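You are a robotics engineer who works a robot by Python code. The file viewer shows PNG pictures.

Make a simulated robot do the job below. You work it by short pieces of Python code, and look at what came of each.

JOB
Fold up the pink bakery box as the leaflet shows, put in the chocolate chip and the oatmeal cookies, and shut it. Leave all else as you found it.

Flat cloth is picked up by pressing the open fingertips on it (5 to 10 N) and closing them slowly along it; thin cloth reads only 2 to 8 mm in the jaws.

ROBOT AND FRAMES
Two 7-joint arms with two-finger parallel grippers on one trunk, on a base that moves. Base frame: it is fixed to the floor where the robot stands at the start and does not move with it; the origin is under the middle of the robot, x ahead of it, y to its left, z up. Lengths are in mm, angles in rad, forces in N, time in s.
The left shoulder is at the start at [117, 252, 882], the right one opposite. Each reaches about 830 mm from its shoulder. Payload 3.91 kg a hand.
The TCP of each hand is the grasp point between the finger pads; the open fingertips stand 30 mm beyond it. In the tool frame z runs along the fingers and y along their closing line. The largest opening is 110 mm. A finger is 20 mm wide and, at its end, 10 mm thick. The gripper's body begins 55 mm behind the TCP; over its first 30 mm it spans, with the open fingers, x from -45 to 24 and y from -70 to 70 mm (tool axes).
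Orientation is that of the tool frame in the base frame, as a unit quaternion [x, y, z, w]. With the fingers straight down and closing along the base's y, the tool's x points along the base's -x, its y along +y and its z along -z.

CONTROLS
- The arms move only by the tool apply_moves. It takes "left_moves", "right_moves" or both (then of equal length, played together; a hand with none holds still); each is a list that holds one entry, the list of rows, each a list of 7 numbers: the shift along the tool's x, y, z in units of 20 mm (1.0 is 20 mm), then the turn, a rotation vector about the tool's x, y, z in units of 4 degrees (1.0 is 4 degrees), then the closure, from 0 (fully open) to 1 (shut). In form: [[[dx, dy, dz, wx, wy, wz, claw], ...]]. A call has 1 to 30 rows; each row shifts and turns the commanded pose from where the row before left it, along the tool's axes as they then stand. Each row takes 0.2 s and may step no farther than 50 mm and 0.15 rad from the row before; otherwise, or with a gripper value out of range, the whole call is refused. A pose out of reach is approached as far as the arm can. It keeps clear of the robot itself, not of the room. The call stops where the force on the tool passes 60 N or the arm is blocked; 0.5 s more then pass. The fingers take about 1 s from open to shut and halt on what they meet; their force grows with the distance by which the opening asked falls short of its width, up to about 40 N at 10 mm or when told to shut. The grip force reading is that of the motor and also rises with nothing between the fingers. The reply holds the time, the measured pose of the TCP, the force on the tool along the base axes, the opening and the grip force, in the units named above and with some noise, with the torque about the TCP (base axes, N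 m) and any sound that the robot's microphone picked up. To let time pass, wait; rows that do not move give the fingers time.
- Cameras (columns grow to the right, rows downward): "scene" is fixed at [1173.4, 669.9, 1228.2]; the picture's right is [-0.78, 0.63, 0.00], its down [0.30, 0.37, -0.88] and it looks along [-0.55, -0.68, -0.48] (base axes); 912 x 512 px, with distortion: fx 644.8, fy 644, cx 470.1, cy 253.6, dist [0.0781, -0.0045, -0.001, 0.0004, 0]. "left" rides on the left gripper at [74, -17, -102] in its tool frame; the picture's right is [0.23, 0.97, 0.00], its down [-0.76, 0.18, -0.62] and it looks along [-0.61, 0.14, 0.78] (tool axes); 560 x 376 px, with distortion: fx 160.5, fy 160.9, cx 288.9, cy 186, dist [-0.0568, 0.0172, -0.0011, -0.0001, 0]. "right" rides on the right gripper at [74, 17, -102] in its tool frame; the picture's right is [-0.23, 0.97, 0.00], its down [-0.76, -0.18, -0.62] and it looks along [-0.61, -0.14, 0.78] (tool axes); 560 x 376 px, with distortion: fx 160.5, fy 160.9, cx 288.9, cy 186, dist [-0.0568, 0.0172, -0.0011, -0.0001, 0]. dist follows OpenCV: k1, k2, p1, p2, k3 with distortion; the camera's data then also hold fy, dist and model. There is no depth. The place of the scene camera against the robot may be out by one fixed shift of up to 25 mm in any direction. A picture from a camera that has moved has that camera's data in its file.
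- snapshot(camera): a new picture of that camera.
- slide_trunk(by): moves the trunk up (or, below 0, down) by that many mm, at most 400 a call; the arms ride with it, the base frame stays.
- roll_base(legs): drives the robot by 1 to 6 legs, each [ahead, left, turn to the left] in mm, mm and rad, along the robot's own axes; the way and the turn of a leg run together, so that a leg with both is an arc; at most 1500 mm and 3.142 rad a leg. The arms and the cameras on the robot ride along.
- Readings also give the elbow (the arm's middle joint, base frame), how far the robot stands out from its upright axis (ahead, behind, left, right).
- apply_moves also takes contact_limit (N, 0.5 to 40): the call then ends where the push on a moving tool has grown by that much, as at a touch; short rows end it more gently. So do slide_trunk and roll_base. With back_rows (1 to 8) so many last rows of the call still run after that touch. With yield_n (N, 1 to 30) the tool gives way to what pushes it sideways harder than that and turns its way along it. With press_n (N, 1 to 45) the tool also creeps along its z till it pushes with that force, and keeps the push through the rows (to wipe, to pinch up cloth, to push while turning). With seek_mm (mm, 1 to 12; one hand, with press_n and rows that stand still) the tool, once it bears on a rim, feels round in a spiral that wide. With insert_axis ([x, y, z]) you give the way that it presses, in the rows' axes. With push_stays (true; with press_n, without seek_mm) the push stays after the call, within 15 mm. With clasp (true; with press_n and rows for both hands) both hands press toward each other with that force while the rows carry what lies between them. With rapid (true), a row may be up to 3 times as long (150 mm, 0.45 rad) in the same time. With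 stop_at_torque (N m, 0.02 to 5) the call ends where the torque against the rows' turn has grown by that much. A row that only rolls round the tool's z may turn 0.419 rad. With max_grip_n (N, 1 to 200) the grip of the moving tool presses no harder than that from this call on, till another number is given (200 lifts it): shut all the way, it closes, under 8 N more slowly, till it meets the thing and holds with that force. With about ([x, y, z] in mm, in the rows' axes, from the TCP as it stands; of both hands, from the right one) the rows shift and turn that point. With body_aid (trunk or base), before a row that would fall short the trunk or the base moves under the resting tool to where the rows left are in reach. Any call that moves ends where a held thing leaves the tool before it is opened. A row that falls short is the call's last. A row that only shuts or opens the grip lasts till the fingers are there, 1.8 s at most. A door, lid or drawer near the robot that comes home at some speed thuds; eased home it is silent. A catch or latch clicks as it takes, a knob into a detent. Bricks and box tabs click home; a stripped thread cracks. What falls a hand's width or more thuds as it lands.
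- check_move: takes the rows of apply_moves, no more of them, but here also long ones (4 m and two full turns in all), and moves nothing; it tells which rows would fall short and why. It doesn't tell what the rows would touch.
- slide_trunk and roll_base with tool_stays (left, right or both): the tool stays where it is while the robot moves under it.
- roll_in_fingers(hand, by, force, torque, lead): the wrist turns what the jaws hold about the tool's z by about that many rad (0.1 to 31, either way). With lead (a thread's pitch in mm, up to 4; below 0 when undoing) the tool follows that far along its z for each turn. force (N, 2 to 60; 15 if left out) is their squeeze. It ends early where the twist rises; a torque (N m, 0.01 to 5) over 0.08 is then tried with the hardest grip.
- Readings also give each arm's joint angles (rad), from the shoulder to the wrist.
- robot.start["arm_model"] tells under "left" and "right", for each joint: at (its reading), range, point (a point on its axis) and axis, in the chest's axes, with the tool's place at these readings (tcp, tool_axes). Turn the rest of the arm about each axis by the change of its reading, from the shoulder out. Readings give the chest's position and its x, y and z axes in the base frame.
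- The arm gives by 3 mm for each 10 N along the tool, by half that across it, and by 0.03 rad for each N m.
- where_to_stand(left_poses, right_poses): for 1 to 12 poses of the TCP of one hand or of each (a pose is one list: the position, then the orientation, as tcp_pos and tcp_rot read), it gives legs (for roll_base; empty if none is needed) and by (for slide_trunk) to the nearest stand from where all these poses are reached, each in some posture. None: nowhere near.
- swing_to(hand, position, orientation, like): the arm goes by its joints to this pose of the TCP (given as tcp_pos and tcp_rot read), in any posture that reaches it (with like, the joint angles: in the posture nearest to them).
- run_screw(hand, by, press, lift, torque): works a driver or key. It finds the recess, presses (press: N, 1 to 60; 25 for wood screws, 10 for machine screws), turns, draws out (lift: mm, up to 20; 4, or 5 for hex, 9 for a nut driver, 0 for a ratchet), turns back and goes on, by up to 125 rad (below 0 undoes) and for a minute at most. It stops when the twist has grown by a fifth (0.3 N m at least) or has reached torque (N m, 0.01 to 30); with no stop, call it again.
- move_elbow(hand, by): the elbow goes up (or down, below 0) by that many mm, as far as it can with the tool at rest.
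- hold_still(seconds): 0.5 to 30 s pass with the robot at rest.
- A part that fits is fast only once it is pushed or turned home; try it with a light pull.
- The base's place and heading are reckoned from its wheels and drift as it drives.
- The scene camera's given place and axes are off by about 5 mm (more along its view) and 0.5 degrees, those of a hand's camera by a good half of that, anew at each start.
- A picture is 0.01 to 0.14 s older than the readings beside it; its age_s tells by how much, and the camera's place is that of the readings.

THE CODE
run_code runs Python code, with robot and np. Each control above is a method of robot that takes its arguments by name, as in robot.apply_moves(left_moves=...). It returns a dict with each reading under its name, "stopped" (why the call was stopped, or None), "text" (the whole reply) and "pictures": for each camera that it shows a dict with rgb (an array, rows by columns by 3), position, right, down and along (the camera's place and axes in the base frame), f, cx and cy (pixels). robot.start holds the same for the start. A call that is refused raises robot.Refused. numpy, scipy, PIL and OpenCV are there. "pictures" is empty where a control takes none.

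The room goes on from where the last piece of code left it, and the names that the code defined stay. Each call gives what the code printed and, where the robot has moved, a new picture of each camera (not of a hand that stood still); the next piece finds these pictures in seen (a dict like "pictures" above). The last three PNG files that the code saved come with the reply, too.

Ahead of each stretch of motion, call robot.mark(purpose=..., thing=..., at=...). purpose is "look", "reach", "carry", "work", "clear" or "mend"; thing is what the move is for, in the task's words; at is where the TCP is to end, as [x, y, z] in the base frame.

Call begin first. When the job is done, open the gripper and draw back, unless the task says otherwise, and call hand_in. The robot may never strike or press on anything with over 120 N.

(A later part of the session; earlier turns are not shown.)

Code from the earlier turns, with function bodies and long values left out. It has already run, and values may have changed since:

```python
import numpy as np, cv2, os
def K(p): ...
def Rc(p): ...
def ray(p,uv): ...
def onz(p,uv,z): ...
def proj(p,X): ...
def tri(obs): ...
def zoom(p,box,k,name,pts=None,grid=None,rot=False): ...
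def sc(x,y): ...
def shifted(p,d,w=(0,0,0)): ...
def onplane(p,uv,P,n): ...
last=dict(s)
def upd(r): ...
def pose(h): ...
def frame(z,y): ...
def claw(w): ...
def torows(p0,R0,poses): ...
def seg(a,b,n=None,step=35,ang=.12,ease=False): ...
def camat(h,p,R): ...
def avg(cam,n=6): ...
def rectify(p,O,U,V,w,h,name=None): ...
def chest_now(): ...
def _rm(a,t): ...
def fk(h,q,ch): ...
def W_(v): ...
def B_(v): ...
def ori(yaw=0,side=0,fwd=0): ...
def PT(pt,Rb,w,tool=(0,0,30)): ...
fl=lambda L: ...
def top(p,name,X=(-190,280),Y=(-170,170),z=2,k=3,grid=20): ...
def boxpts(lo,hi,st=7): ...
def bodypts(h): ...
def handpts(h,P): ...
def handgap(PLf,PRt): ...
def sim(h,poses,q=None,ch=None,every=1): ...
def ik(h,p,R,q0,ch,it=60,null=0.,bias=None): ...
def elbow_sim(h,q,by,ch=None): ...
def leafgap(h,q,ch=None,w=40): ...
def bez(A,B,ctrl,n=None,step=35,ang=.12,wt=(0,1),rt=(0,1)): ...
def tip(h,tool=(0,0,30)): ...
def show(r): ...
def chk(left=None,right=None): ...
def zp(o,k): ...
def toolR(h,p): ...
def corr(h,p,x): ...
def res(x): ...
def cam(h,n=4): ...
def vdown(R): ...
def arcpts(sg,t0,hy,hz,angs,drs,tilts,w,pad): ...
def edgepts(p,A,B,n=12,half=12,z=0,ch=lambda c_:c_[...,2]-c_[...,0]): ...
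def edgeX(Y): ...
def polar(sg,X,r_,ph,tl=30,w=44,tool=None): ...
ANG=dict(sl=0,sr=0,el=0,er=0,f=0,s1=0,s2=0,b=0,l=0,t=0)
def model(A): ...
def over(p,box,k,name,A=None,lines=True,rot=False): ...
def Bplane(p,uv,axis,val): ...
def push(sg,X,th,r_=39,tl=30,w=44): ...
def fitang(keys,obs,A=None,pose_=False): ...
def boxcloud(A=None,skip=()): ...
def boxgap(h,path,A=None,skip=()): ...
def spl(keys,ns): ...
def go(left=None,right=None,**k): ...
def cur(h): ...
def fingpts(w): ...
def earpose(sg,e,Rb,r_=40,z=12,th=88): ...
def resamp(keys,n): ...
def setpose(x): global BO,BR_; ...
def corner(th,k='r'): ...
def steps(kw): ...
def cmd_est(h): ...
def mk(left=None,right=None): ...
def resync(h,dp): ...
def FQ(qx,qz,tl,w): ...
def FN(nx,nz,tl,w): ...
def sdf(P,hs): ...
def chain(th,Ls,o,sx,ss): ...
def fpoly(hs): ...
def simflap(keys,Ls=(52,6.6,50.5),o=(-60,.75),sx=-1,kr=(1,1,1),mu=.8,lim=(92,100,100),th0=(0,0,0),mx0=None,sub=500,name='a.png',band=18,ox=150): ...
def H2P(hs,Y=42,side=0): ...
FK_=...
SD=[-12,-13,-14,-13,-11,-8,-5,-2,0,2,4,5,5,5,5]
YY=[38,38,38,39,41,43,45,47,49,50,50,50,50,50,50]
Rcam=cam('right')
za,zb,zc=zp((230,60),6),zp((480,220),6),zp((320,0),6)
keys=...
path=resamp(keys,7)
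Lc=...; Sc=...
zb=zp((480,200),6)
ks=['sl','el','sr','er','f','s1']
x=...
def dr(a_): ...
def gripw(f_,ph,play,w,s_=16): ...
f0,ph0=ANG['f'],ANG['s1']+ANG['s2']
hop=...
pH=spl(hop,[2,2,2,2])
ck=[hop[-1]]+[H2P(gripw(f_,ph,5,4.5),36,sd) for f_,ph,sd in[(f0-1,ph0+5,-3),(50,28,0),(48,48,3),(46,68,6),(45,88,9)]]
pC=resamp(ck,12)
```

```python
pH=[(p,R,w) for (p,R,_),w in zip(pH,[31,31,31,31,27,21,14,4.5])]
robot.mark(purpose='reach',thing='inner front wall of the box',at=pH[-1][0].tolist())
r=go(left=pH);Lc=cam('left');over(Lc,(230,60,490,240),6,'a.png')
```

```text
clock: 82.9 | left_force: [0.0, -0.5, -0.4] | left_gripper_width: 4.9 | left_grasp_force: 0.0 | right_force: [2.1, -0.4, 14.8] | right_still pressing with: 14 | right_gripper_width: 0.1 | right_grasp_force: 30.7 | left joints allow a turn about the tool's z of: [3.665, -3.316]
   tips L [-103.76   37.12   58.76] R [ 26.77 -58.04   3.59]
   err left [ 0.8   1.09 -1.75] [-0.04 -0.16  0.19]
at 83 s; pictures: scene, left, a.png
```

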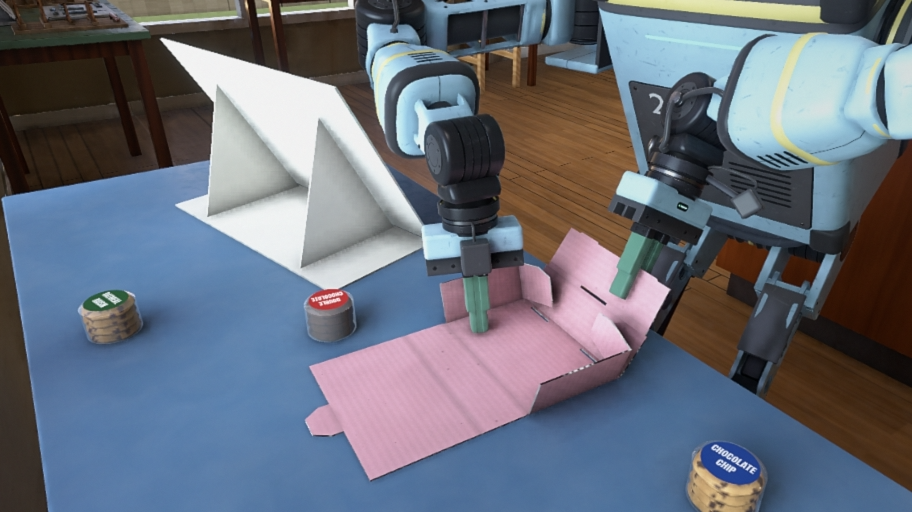

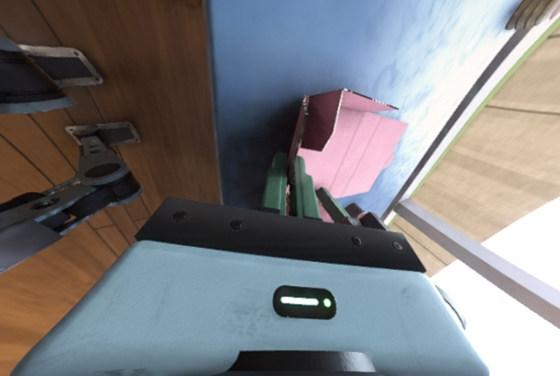

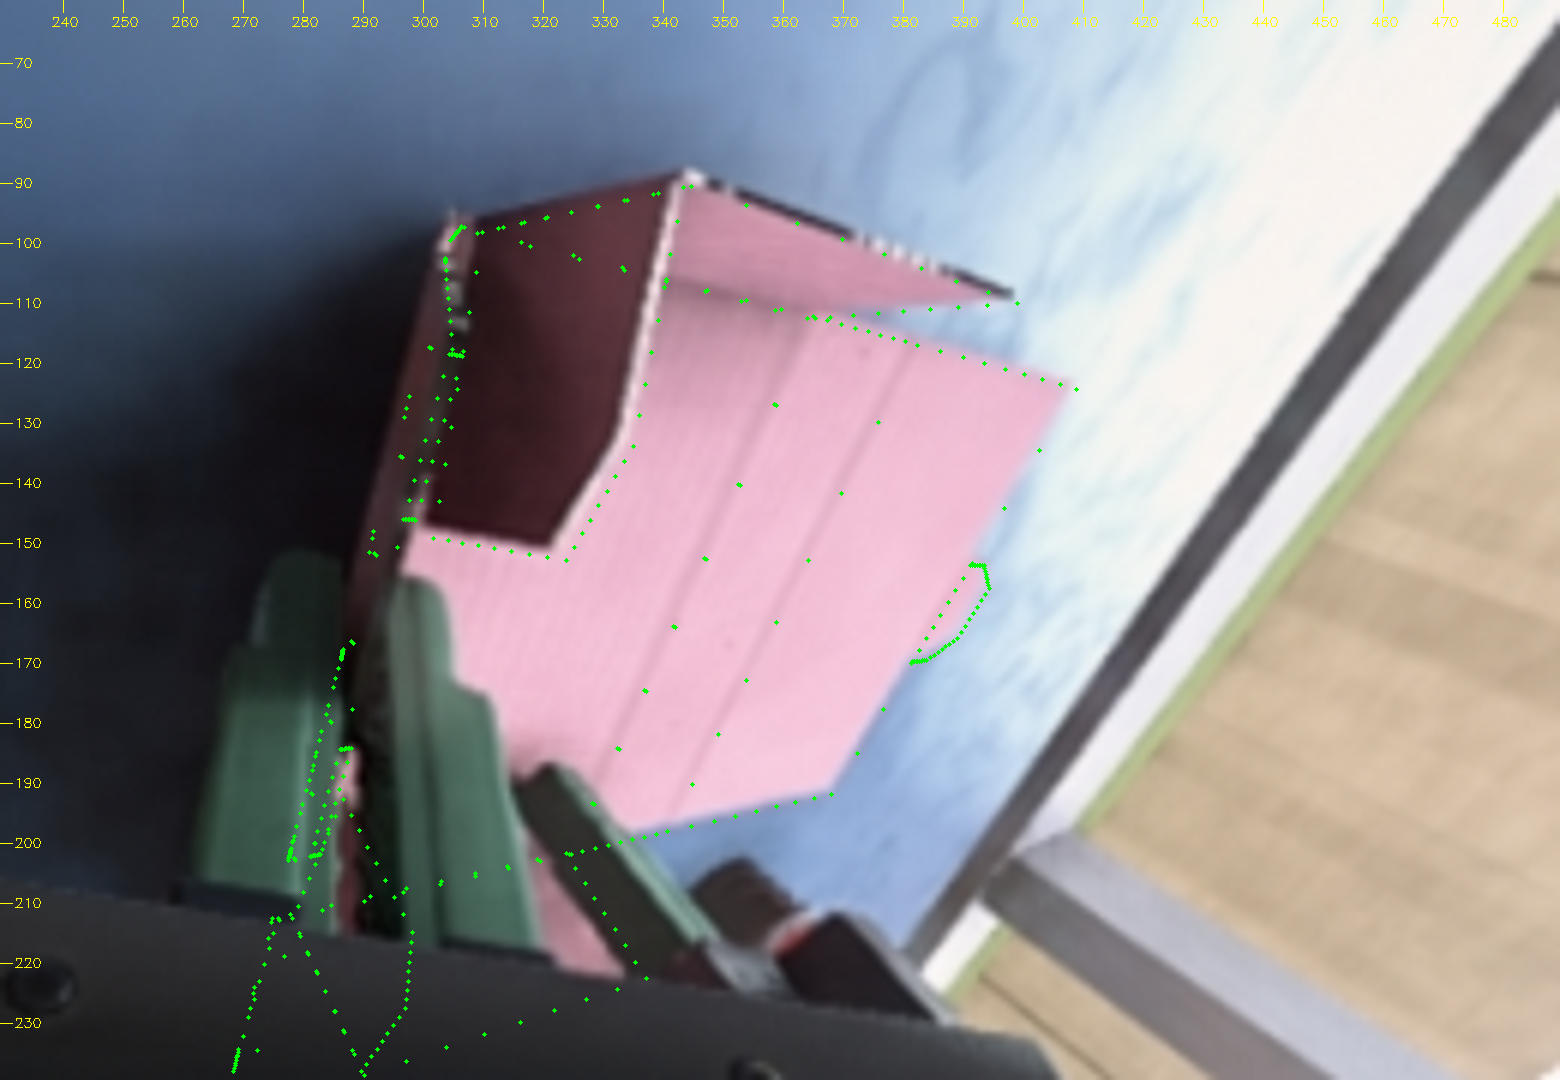

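```python
ck=[cur('left')]+[H2P(gripw(f_,ph,5,4.5),36,sd) for f_,ph,sd in[(51,21,-3),(49.5,37,0),(48,53,3),(46,70,6),(44,87,9)]]
pC=resamp(ck,12);pC+=[pC[-1]]*2
robot.mark(purpose='work',thing='inner front wall of the box (bend the top creases)',at=pC[-1][0].tolist())
r=go(left=pC);print(last['left_ft_torque']);ANG.update(f=44,s1=43,s2=44);Lc=cam('left');over(Lc,(180,40,440,220),6,'a.png');Sc=cam('scene');over(Sc,(480,220,700,420),6,'b.png');Rcam=cam('right');over(Rcam,(320,0,560,220),6,'c.png')
```

```text
clock: 85.8 | left_force: [0.1, -0.7, 1.0] | left_mean force: [0.45, -0.72, 1.52] | left_gripper_width: 4.6 | left_grasp_force: 1.0 | right_force: [1.6, -1.0, 13.3] | right_mean force: [0.81, 0.03, 13.67] | right_still pressing with: 14 | right_gripper_width: 0.1 | right_grasp_force: 30.5 | left joints allow a turn about the tool's z of: [2.269, -4.014]
   tips L [-87.5   36.76  55.52] R [ 26.1  -58.13   3.3 ]
   err left [-0.33  0.79 -0.01] [ 0.01 -0.05  0.08]
[0.01, -0.1, 0.0]
at 86 s; pictures: scene, left, a.png, b.png, c.png
```

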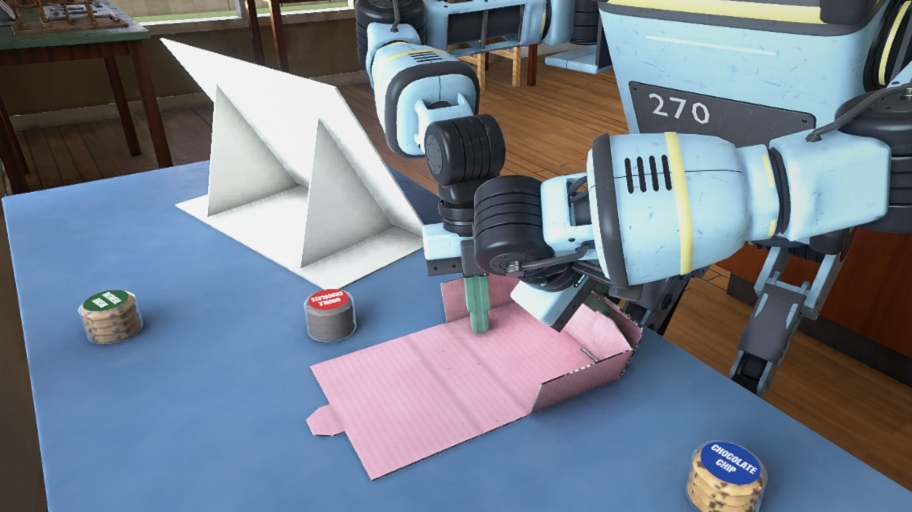

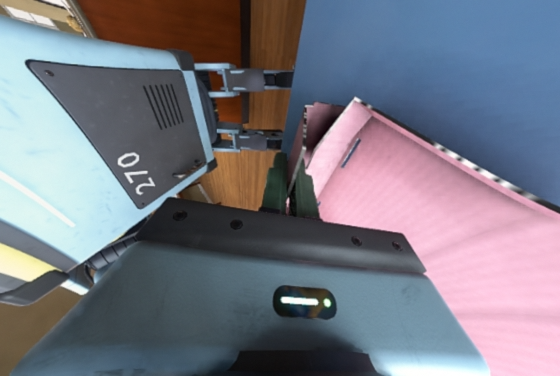

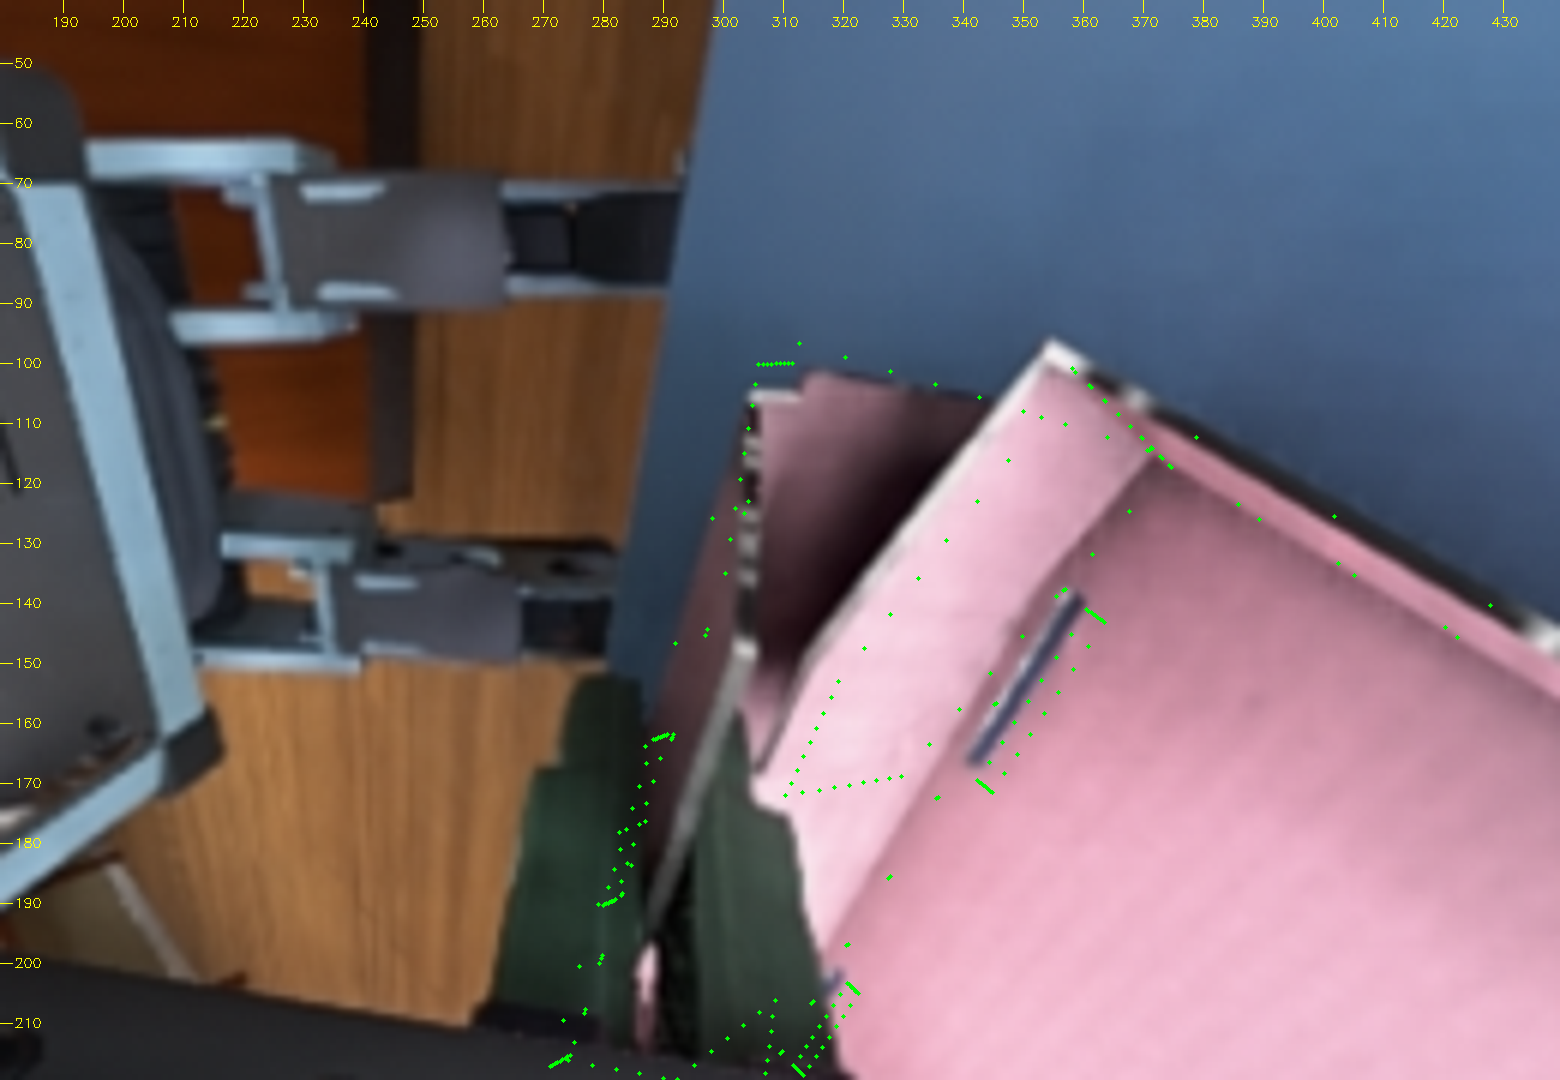

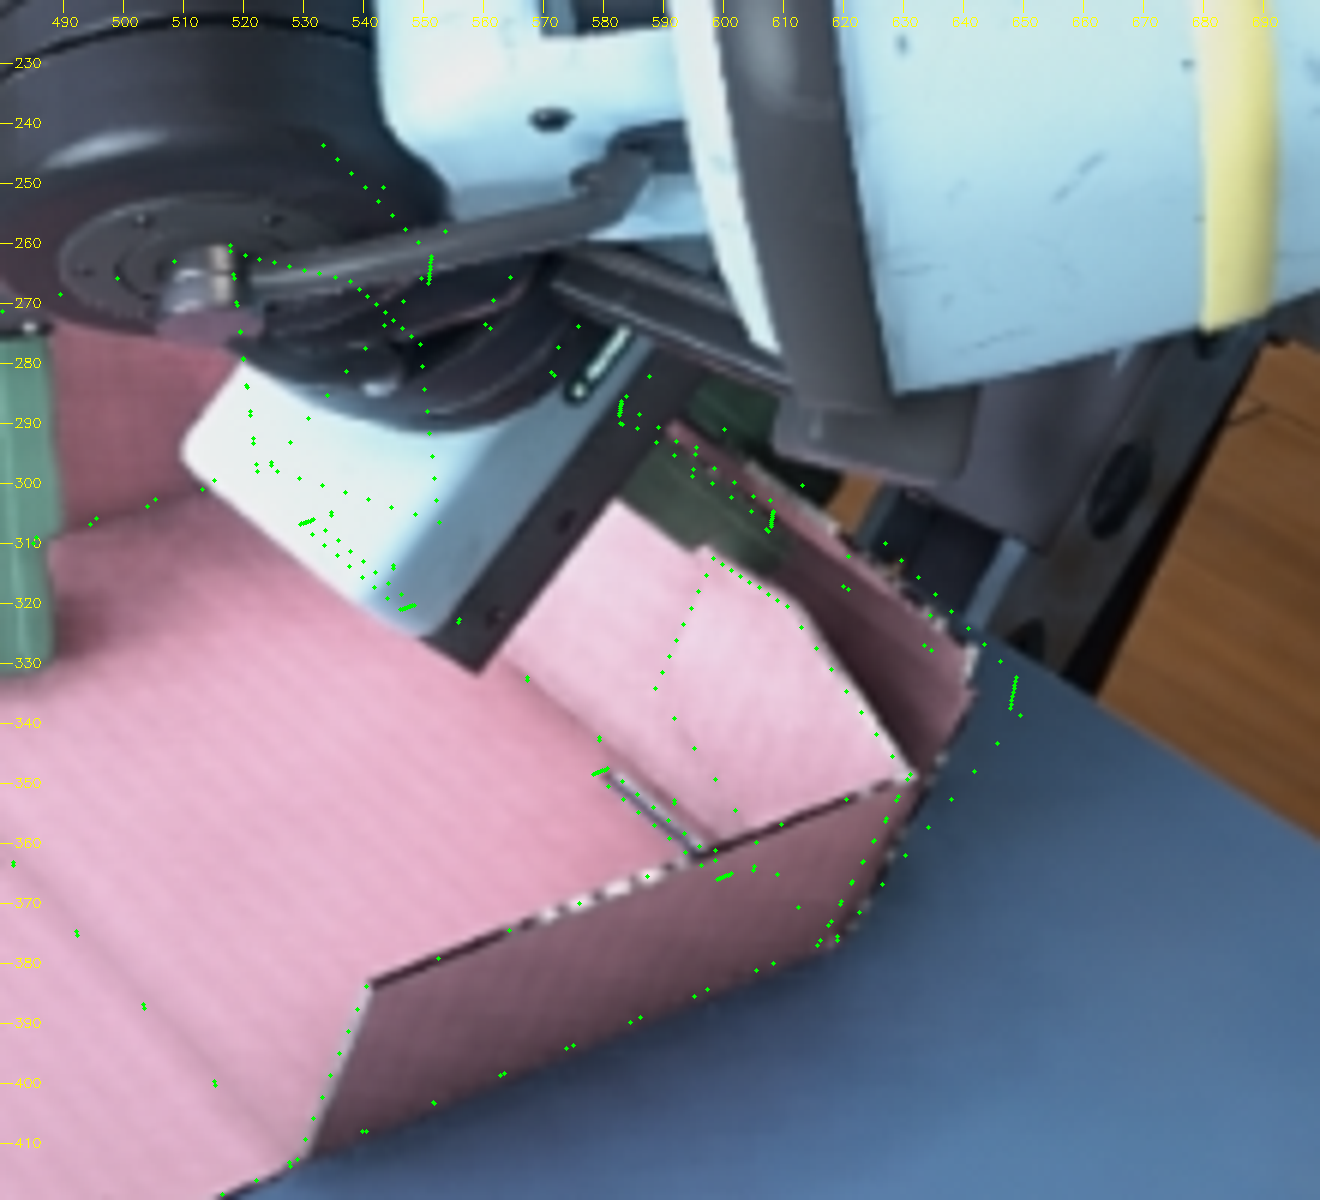

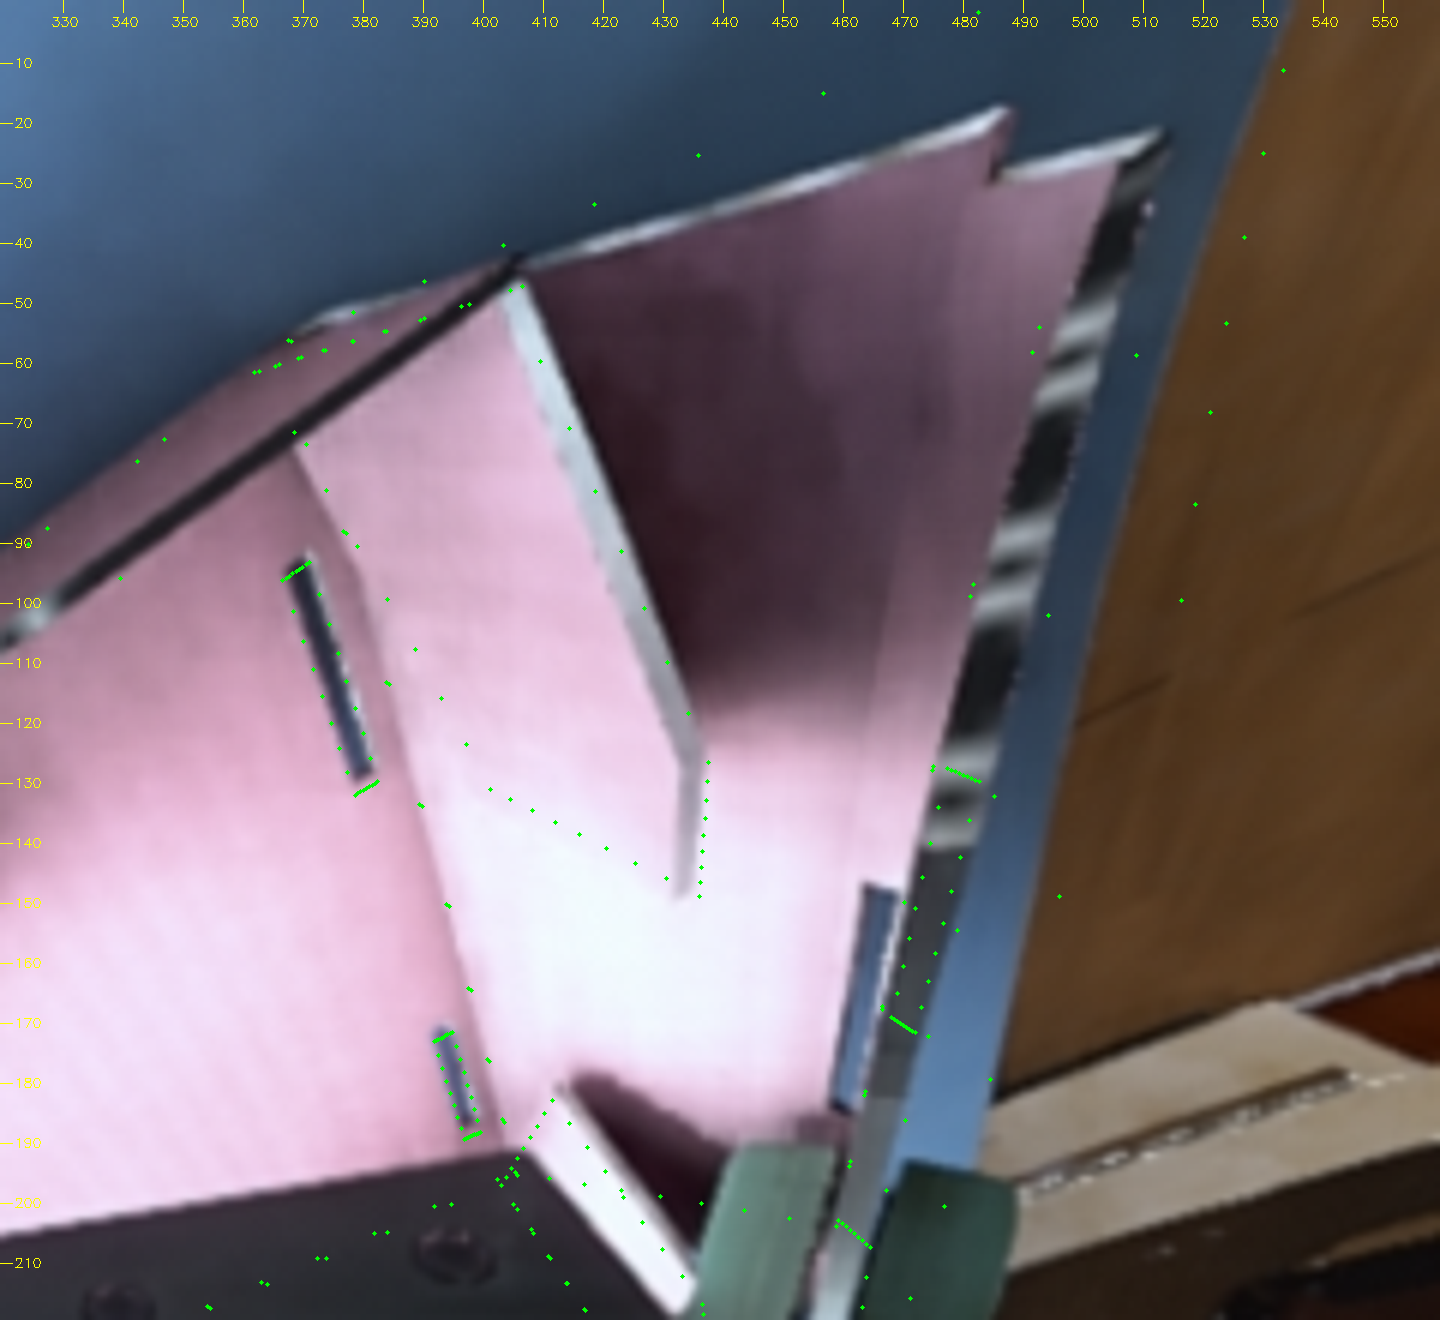

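```python
def gripw2(f_,s2,play,w,s_=16):
    p=np.array([-60,.75])+58.6*dr(f_)+s_*dr(f_+s2);return np.array([p[0],p[1],90-f_-s2-play,w])
ANG.update(f=50,s1=1,s2=42)
keys=[cur('left'),H2P(gripw2(49,68,3,4.5),37,7),H2P(gripw2(50,52,0,14,20),42,5),H2P(gripw2(50,42,0,26,36),62,3),PT([-85,100,98],ori(-90,1,0),32),PT([-40,130,66],ori(-90),36),PT([-25,126,36],ori(-90),36)]
path=spl(keys,[3,3,2,2,2,2]);ws=[4.5,4.5,4.5,14,14,18,22,26,30,33,36,36,36,36];path=[(p,R,w) for (p,R,_),w in zip(path,ws)]
Nud=PT([-25,101,34],ori(-90),36);pN=seg(path[-1],Nud,n=4,ease=True)+[Nud]+spl([Nud,PT([-28,111,36],ori(-90),36),PT([-50,120,46],ori(-90,0,6),36)],[1,2])
print(boxgap('left',path),steps(mk(left=path+pN)),min(handgap(k,cur('right')) for k in path+pN))
if chk(left=path+pN):
    robot.mark(purpose='mend',thing='left side wall of the box (stand upright)',at=Nud[0].tolist())
    r=go(left=path+pN);ANG.update(sl=84);Sc=cam('scene');over(Sc,(480,200,700,420),6,'a.png');Rcam=cam('right');over(Rcam,(320,0,560,220),6,'b.png')
```

```text
[0, 0, 0, 0, 0, 1, 8, 12, 13, 8, 23, 21, 14, 9] {'left_moves': (32, np.float64(0.109))} 26.417522711388575
every row is in reach
clock: 90.7 | left_force: [0.1, -0.2, 0.1] | left_gripper_width: 35.6 | left_grasp_force: 0.1 | right_force: [0.6, 0.5, 13.5] | right_still pressing with: 14 | right_gripper_width: 0.1 | right_grasp_force: 31.3 | left joints allow a turn about the tool's z of: [2.443, -3.491]
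   tips L [-49.18 120.14  47.78] R [ 26.1  -58.26   3.29]
   err left [0.8  0.2  1.78] [-0.15 -0.03  0.31]
at 91 s; pictures: scene, left, a.png, b.png
```

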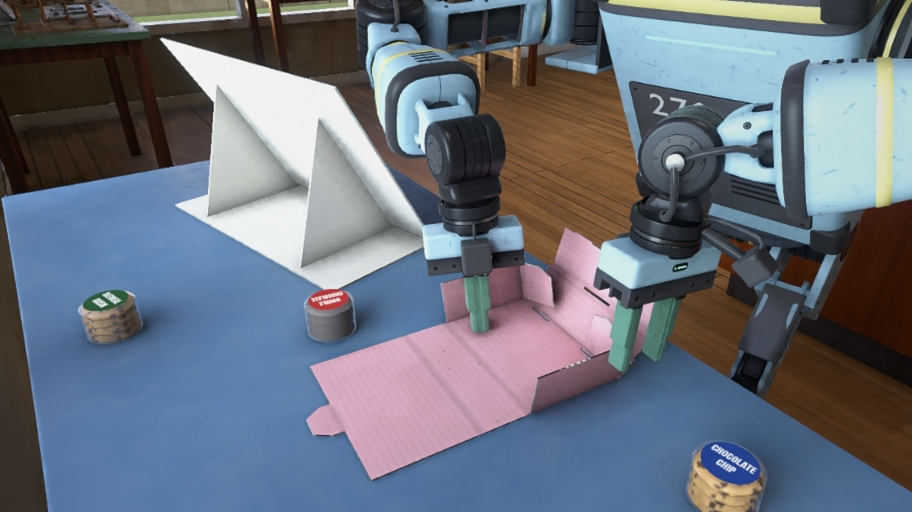

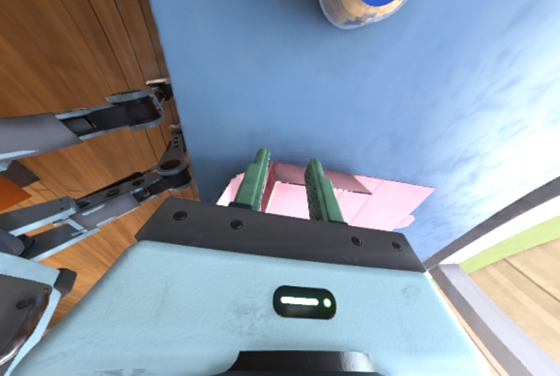

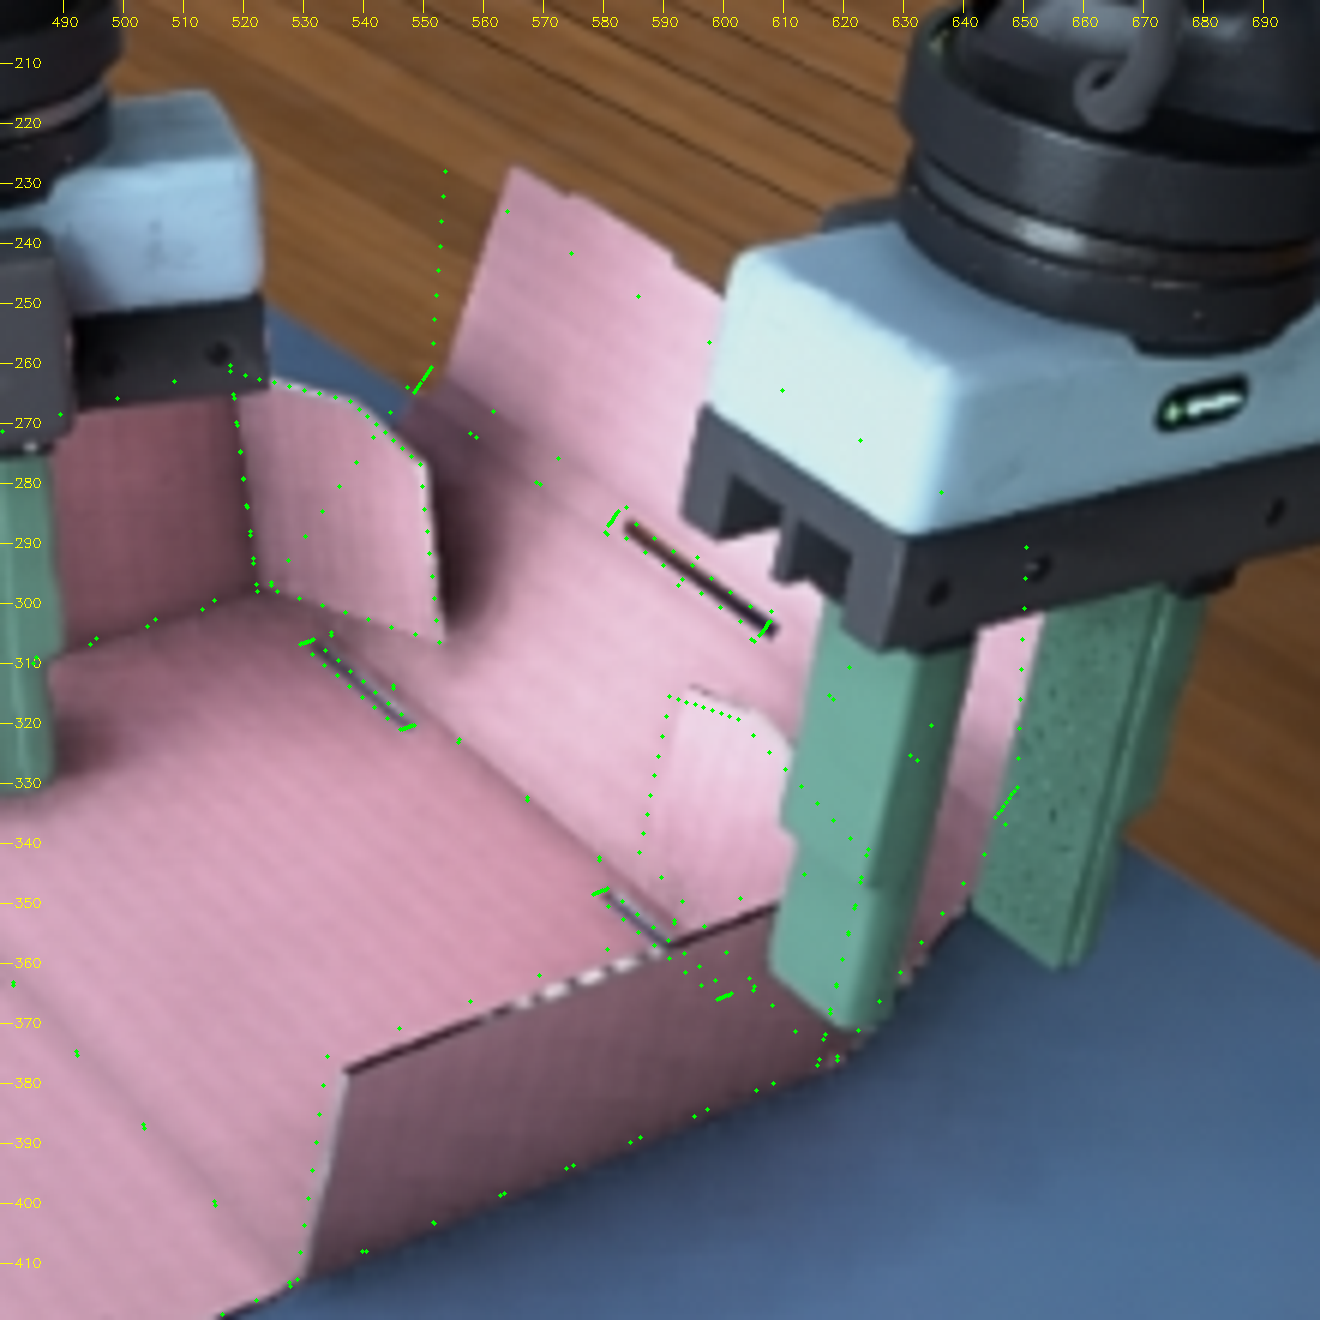

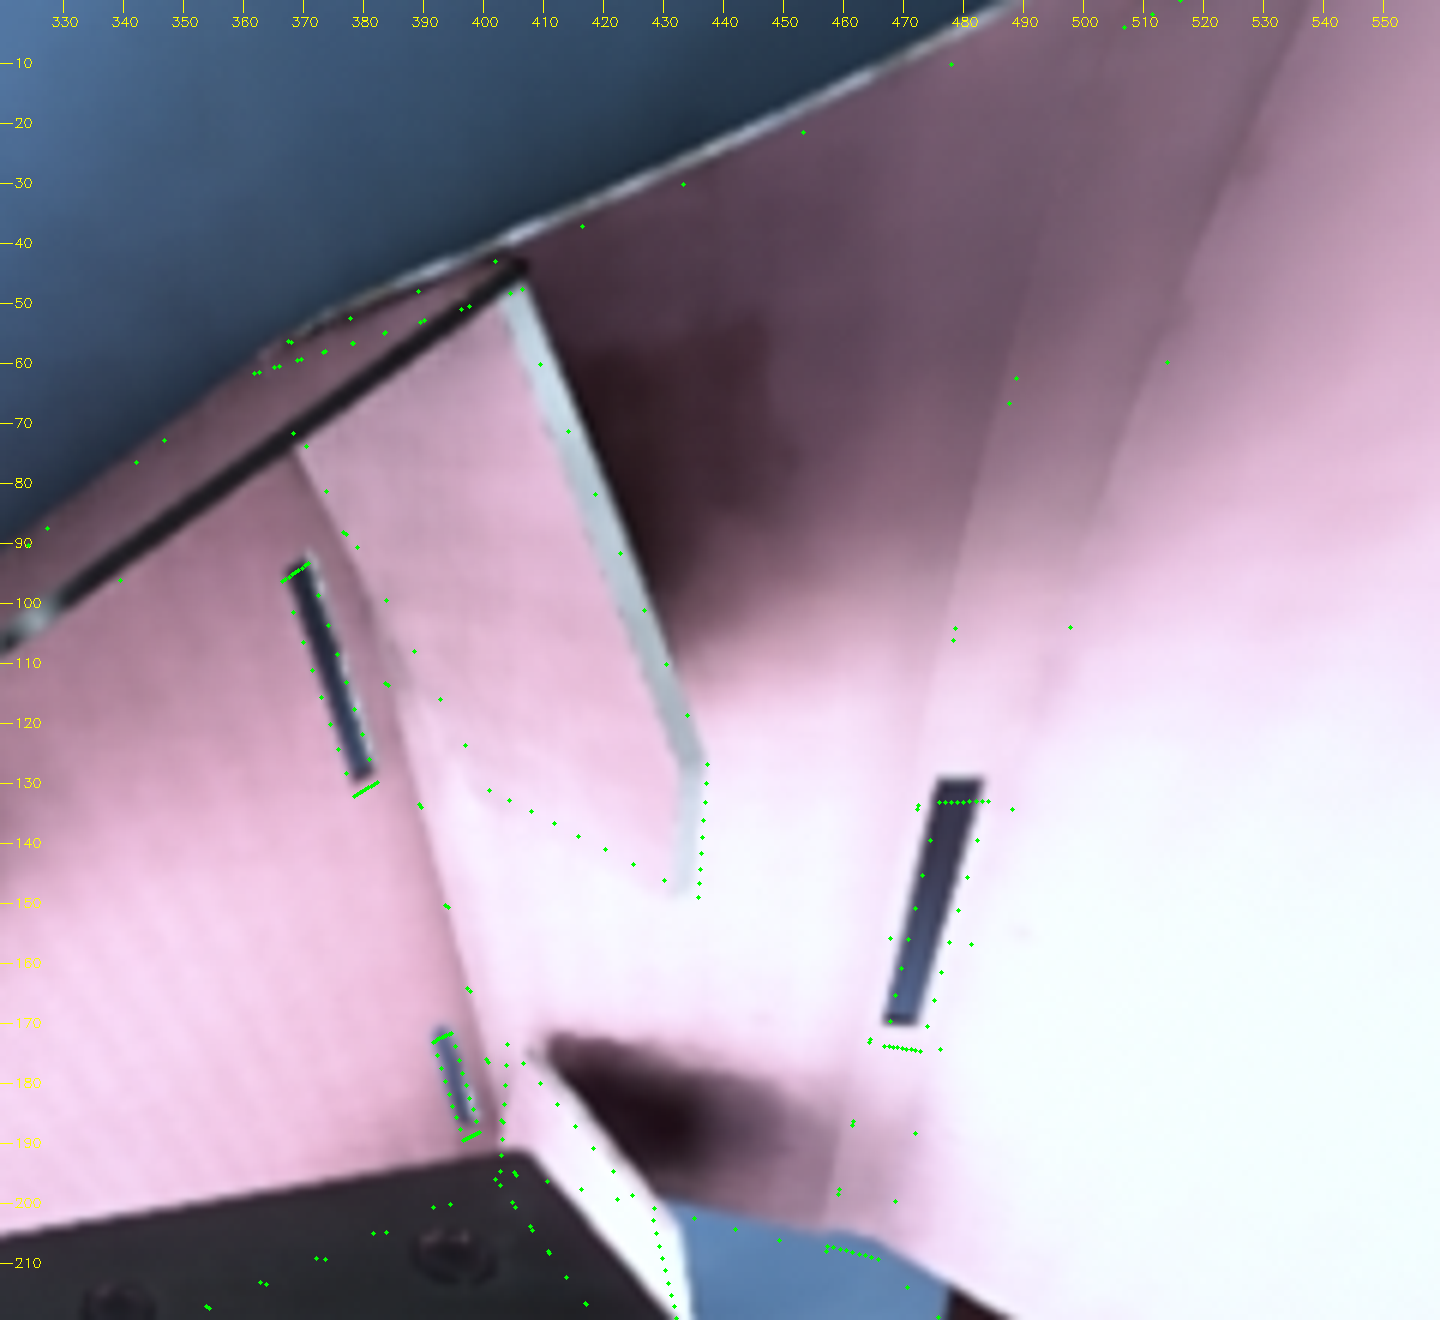

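```python
zb=zp((480,200),6);ks=['sl','el','f','s2']
x=fitang(ks,[(Sc,'sl',2,zb(343,1072)),(Sc,'el',3,zb(682,686)),(Sc,'s2',2,zb(513,165)),(Sc,'tslot',1,zb(779,628)),(Sc,'tslot',3,zb(622,530)),(Sc,'l',1,(371.5,479.5)),(Sc,'l',2,(309.5,365.5)),(Sc,'slotr',2,zb(409,729))],pose_=True)
ANG.update(zip(ks,x));setpose(x)
for X,fw in[(30,0),(20,-6),(15,-10),(10,-8)]:
    G=PT([X,-90.3,12],ori(0,1,fw),0);print(X,fw,[round(handgap(H2P(k,y,sd),G)) for k,y,sd in zip(FK_,YY,SD)][7:],boxgap('right',[G],dict(ANG,f=75,s2=25),skip=('sr','base','er')));sim('right',seg(cur('right'),G),every=100)
```

```text
{'sl': np.float64(79.6), 'el': np.float64(86.1), 'f': np.float64(47.3), 's2': np.float64(28.4), 'dx': np.float64(-1.1), 'dy': np.float64(0.1), 'dyaw': np.float64(-0.2)} [ 0.4 -0.2  0.1  0.4  0.   0.1  0.6 -0.5 -0.2 -0.2 -0.5 -0.1  0.3  0.4 -0.6 -0.1]
30 0 [67, 63, 58, 41, 42, 42, 40, 42] [21]
  right 0 [ 2.1   0.43 -1.8   1.66 -1.6   1.2  -2.67] 0.0 elbow [ 641. -145. 1073.] leaf [ 97.  22. 119.]
  right 9 [ 2.14  0.4  -1.83  1.64 -1.56  1.34 -1.64] 0.0 elbow [ 642. -138. 1085.] leaf [101.  27. 103.]
20 -6 [67, 65, 60, 42, 42, 42, 42, 42] [29]
  right 0 [ 2.1   0.42 -1.8   1.65 -1.59  1.2  -2.68] 0.0 elbow [ 641. -144. 1073.] leaf [ 97.  22. 120.]
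  right 9 [ 2.13  0.4  -1.82  1.59 -1.45  1.36 -1.7 ] 0.0 elbow [ 643. -136. 1082.] leaf [ 99.  20. 103.]
15 -10 [68, 67, 63, 44, 42, 42, 42, 42] [34]
  right 0 [ 2.1   0.42 -1.8   1.65 -1.58  1.21 -2.68] 0.0 elbow [ 641. -143. 1073.] leaf [ 96.  22. 120.]
  right 9 [ 2.12  0.39 -1.81  1.55 -1.38  1.38 -1.75] 0.0 elbow [ 643. -134. 1080.] leaf [ 97.  15. 104.]
10 -8 [67, 62, 56, 41, 42, 41, 39, 41] [35]
  right 0 [ 2.1   0.42 -1.8   1.65 -1.59  1.21 -2.68] 0.0 elbow [ 641. -144. 1073.] leaf [ 97.  22. 120.]
  right 9 [ 2.13  0.4  -1.82  1.6  -1.42  1.37 -1.7 ] 0.0 elbow [ 643. -137. 1081.] leaf [ 99.  21. 104.]
at 91 s; pictures: none, as the robot has not moved
```

```python
Gp=PT([22,-93.5,13],ori(0,0,-2),38)
pR=spl([cur('right'),PT([26,-60,40],ori(52,-7),0),PT([24,-78,68],ori(30,-3),18),PT([22,-94,58],ori(9,0,-1),38),Gp],[2,3,3,4])
pR=[(p,R,w) for (p,R,_),w in zip(pR,[0,0,0,13,22,30,38,38,38,38,38,38])]
Lq=H2P(FQ(-114,78,29,42),38,-9)
pL=spl([cur('left'),PT([-105,119,56],ori(-90,-5,12),39),PT([-139,84,62],ori(-90,-10,19),42),Lq],[4,4,4])
pL=[(p,R,42) for p,R,_ in pL]
print(boxgap('left',pL),boxgap('right',pR),steps(mk(pL,pR)));sim('left',pL,every=3);sim('right',pR,every=3)
if chk(pL,pR):
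    robot.mark(purpose='reach',thing='right side wall of the box (hold upright)',at=Gp[0].tolist())
    r=go(pL,pR);Rcam=cam('right');over(Rcam,(180,0,480,230),5,'a.png')
```

```text
[11, 12, 14, 23, 17, 7, 0, 3, 5, 7, 7, 5] [20, 25, 25, 18, 16, 15, 12, 10, 8, 8, 9, 8] {'left_moves': (17, np.float64(0.05)), 'right_moves': (26, np.float64(0.139))}
  left 0 [ 2.29  0.63 -1.91  1.99  1.49 -1.26 -0.47] 0.0 elbow [ 528.  635. 1126.] leaf [614. 397. 362.]
  left 3 [ 2.34  0.67 -1.94  2.21  1.35 -1.31 -0.27] 0.0 elbow [ 519.  645. 1136.] leaf [615. 411. 370.]
  left 6 [ 2.36  0.57 -1.95  2.36  1.23 -1.41  0.  ] 0.0 elbow [ 536.  620. 1144.] leaf [611. 401. 355.]
  left 9 [ 2.34  0.45 -1.94  2.43  1.11 -1.48  0.22] 0.0 elbow [ 557.  586. 1143.] leaf [593. 390. 334.]
  left 11 [ 2.31  0.36 -1.95  2.45  1.01 -1.53  0.35] 0.0 elbow [ 570.  559. 1137.] leaf [569. 380. 319.]
  right 0 [ 2.13  0.43 -1.78  1.67 -1.56  1.23 -2.66] 0.0 elbow [ 641. -145. 1083.] leaf [102.  29. 122.]
  right 3 [ 2.21  0.43 -1.76  1.69 -1.5   1.34 -2.27] 0.0 elbow [ 640. -145. 1109.] leaf [116.  46. 108.]
  right 6 [ 2.23  0.44 -1.79  1.7  -1.47  1.38 -1.88] 0.0 elbow [ 638. -149. 1115.] leaf [121.  47. 101.]
  right 9 [ 2.2   0.43 -1.82  1.68 -1.48  1.36 -1.69] 0.0 elbow [ 640. -147. 1105.] leaf [114.  38.  96.]
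  right 11 [ 2.16  0.42 -1.84  1.66 -1.51  1.32 -1.65] 0.0 elbow [ 641. -144. 1090.] leaf [105.  27.  98.]
every row is in reach
clock: 93.7 | left_force: [-0.4, 0.6, -0.1] | left_gripper_width: 42.0 | left_grasp_force: 0.1 | right_force: [-0.2, -1.1, 0.3] | right_gripper_width: 38.2 | right_grasp_force: 0.0 | left joints allow a turn about the tool's z of: [3.84, -2.967] | right joints allow a turn about the tool's z of: [4.712, -1.222]
   tips L [-139.27   37.51   61.55] R [ 19.85 -94.5   12.04]
   err left [ 1.78 -0.55 -1.47] [ 0.01 -0.18  0.25]
   err right [-2.07 -0.78 -0.96] [-0.42  0.15  0.12]
at 94 s; pictures: scene, right, left, a.png
```

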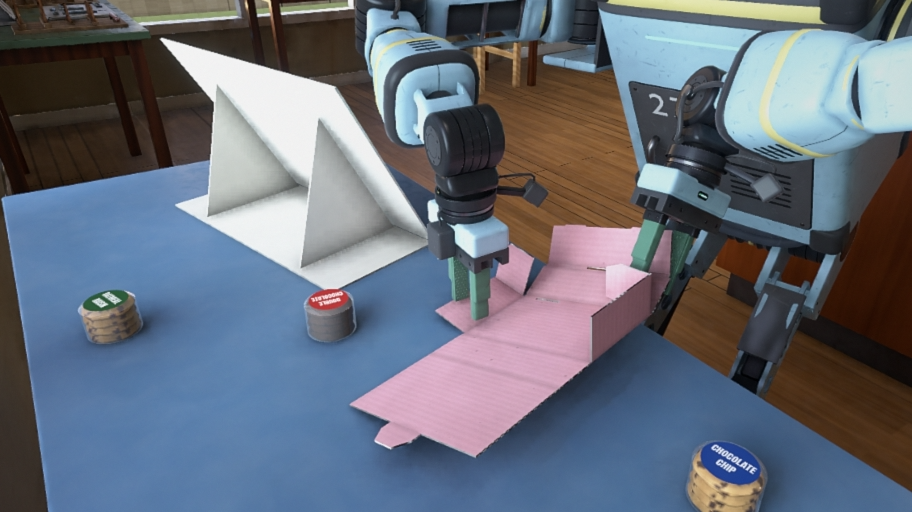

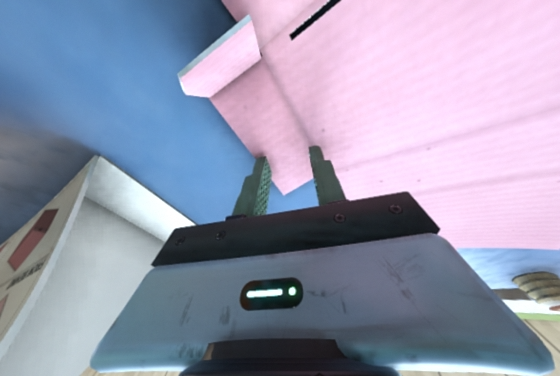

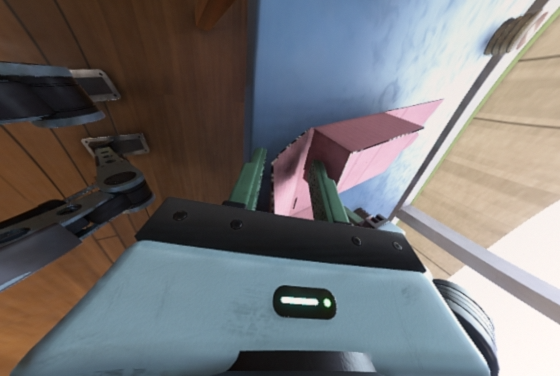

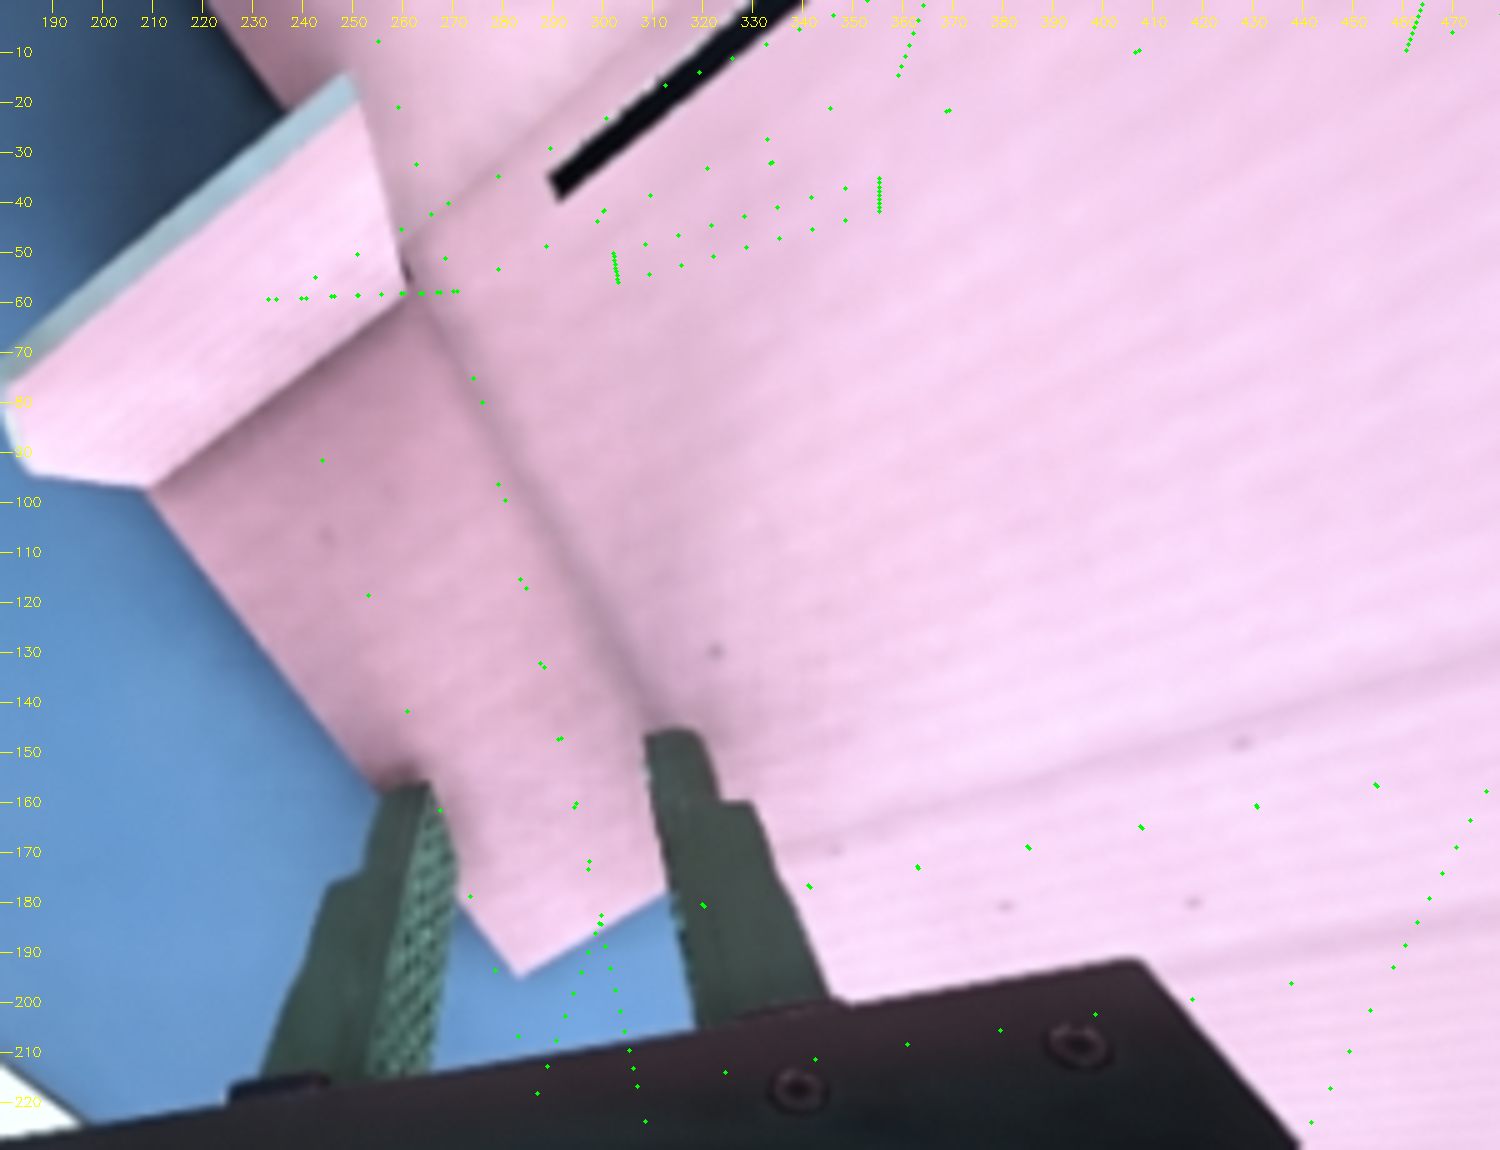

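```python
resync('right',[-1.5,-.6,-.6])
U=PT([20,-94,62],ori(8,0,-2),38)
robot.mark(purpose='mend',thing='right side wall of the box',at=U[0].tolist())
r=go(right=seg(cur('right'),U,n=7,ease=True))
Sc=cam('scene');over(Sc,(400,200,700,420),5,'a.png');Rcam=cam('right');over(Rcam,(160,0,460,230),5,'b.png');Lc=cam('left');over(Lc,(200,60,460,240),6,'c.png')
```

```text
clock: 95.7 | left_force: [0.3, 0.1, -0.8] | left_gripper_width: 42.0 | left_grasp_force: 0.1 | right_force: [0.3, 0.2, -0.6] | right_gripper_width: 38.1 | right_grasp_force: 0.0 | right joints allow a turn about the tool's z of: [5.061, -1.222]
   tips L [-138.81   37.19   61.55] R [ 20.7  -95.91  60.04]
   err right [ 0.91 -1.83 -1.96] [-0.16  0.41 -0.3 ]
at 96 s; pictures: scene, right, a.png, b.png, c.png
```

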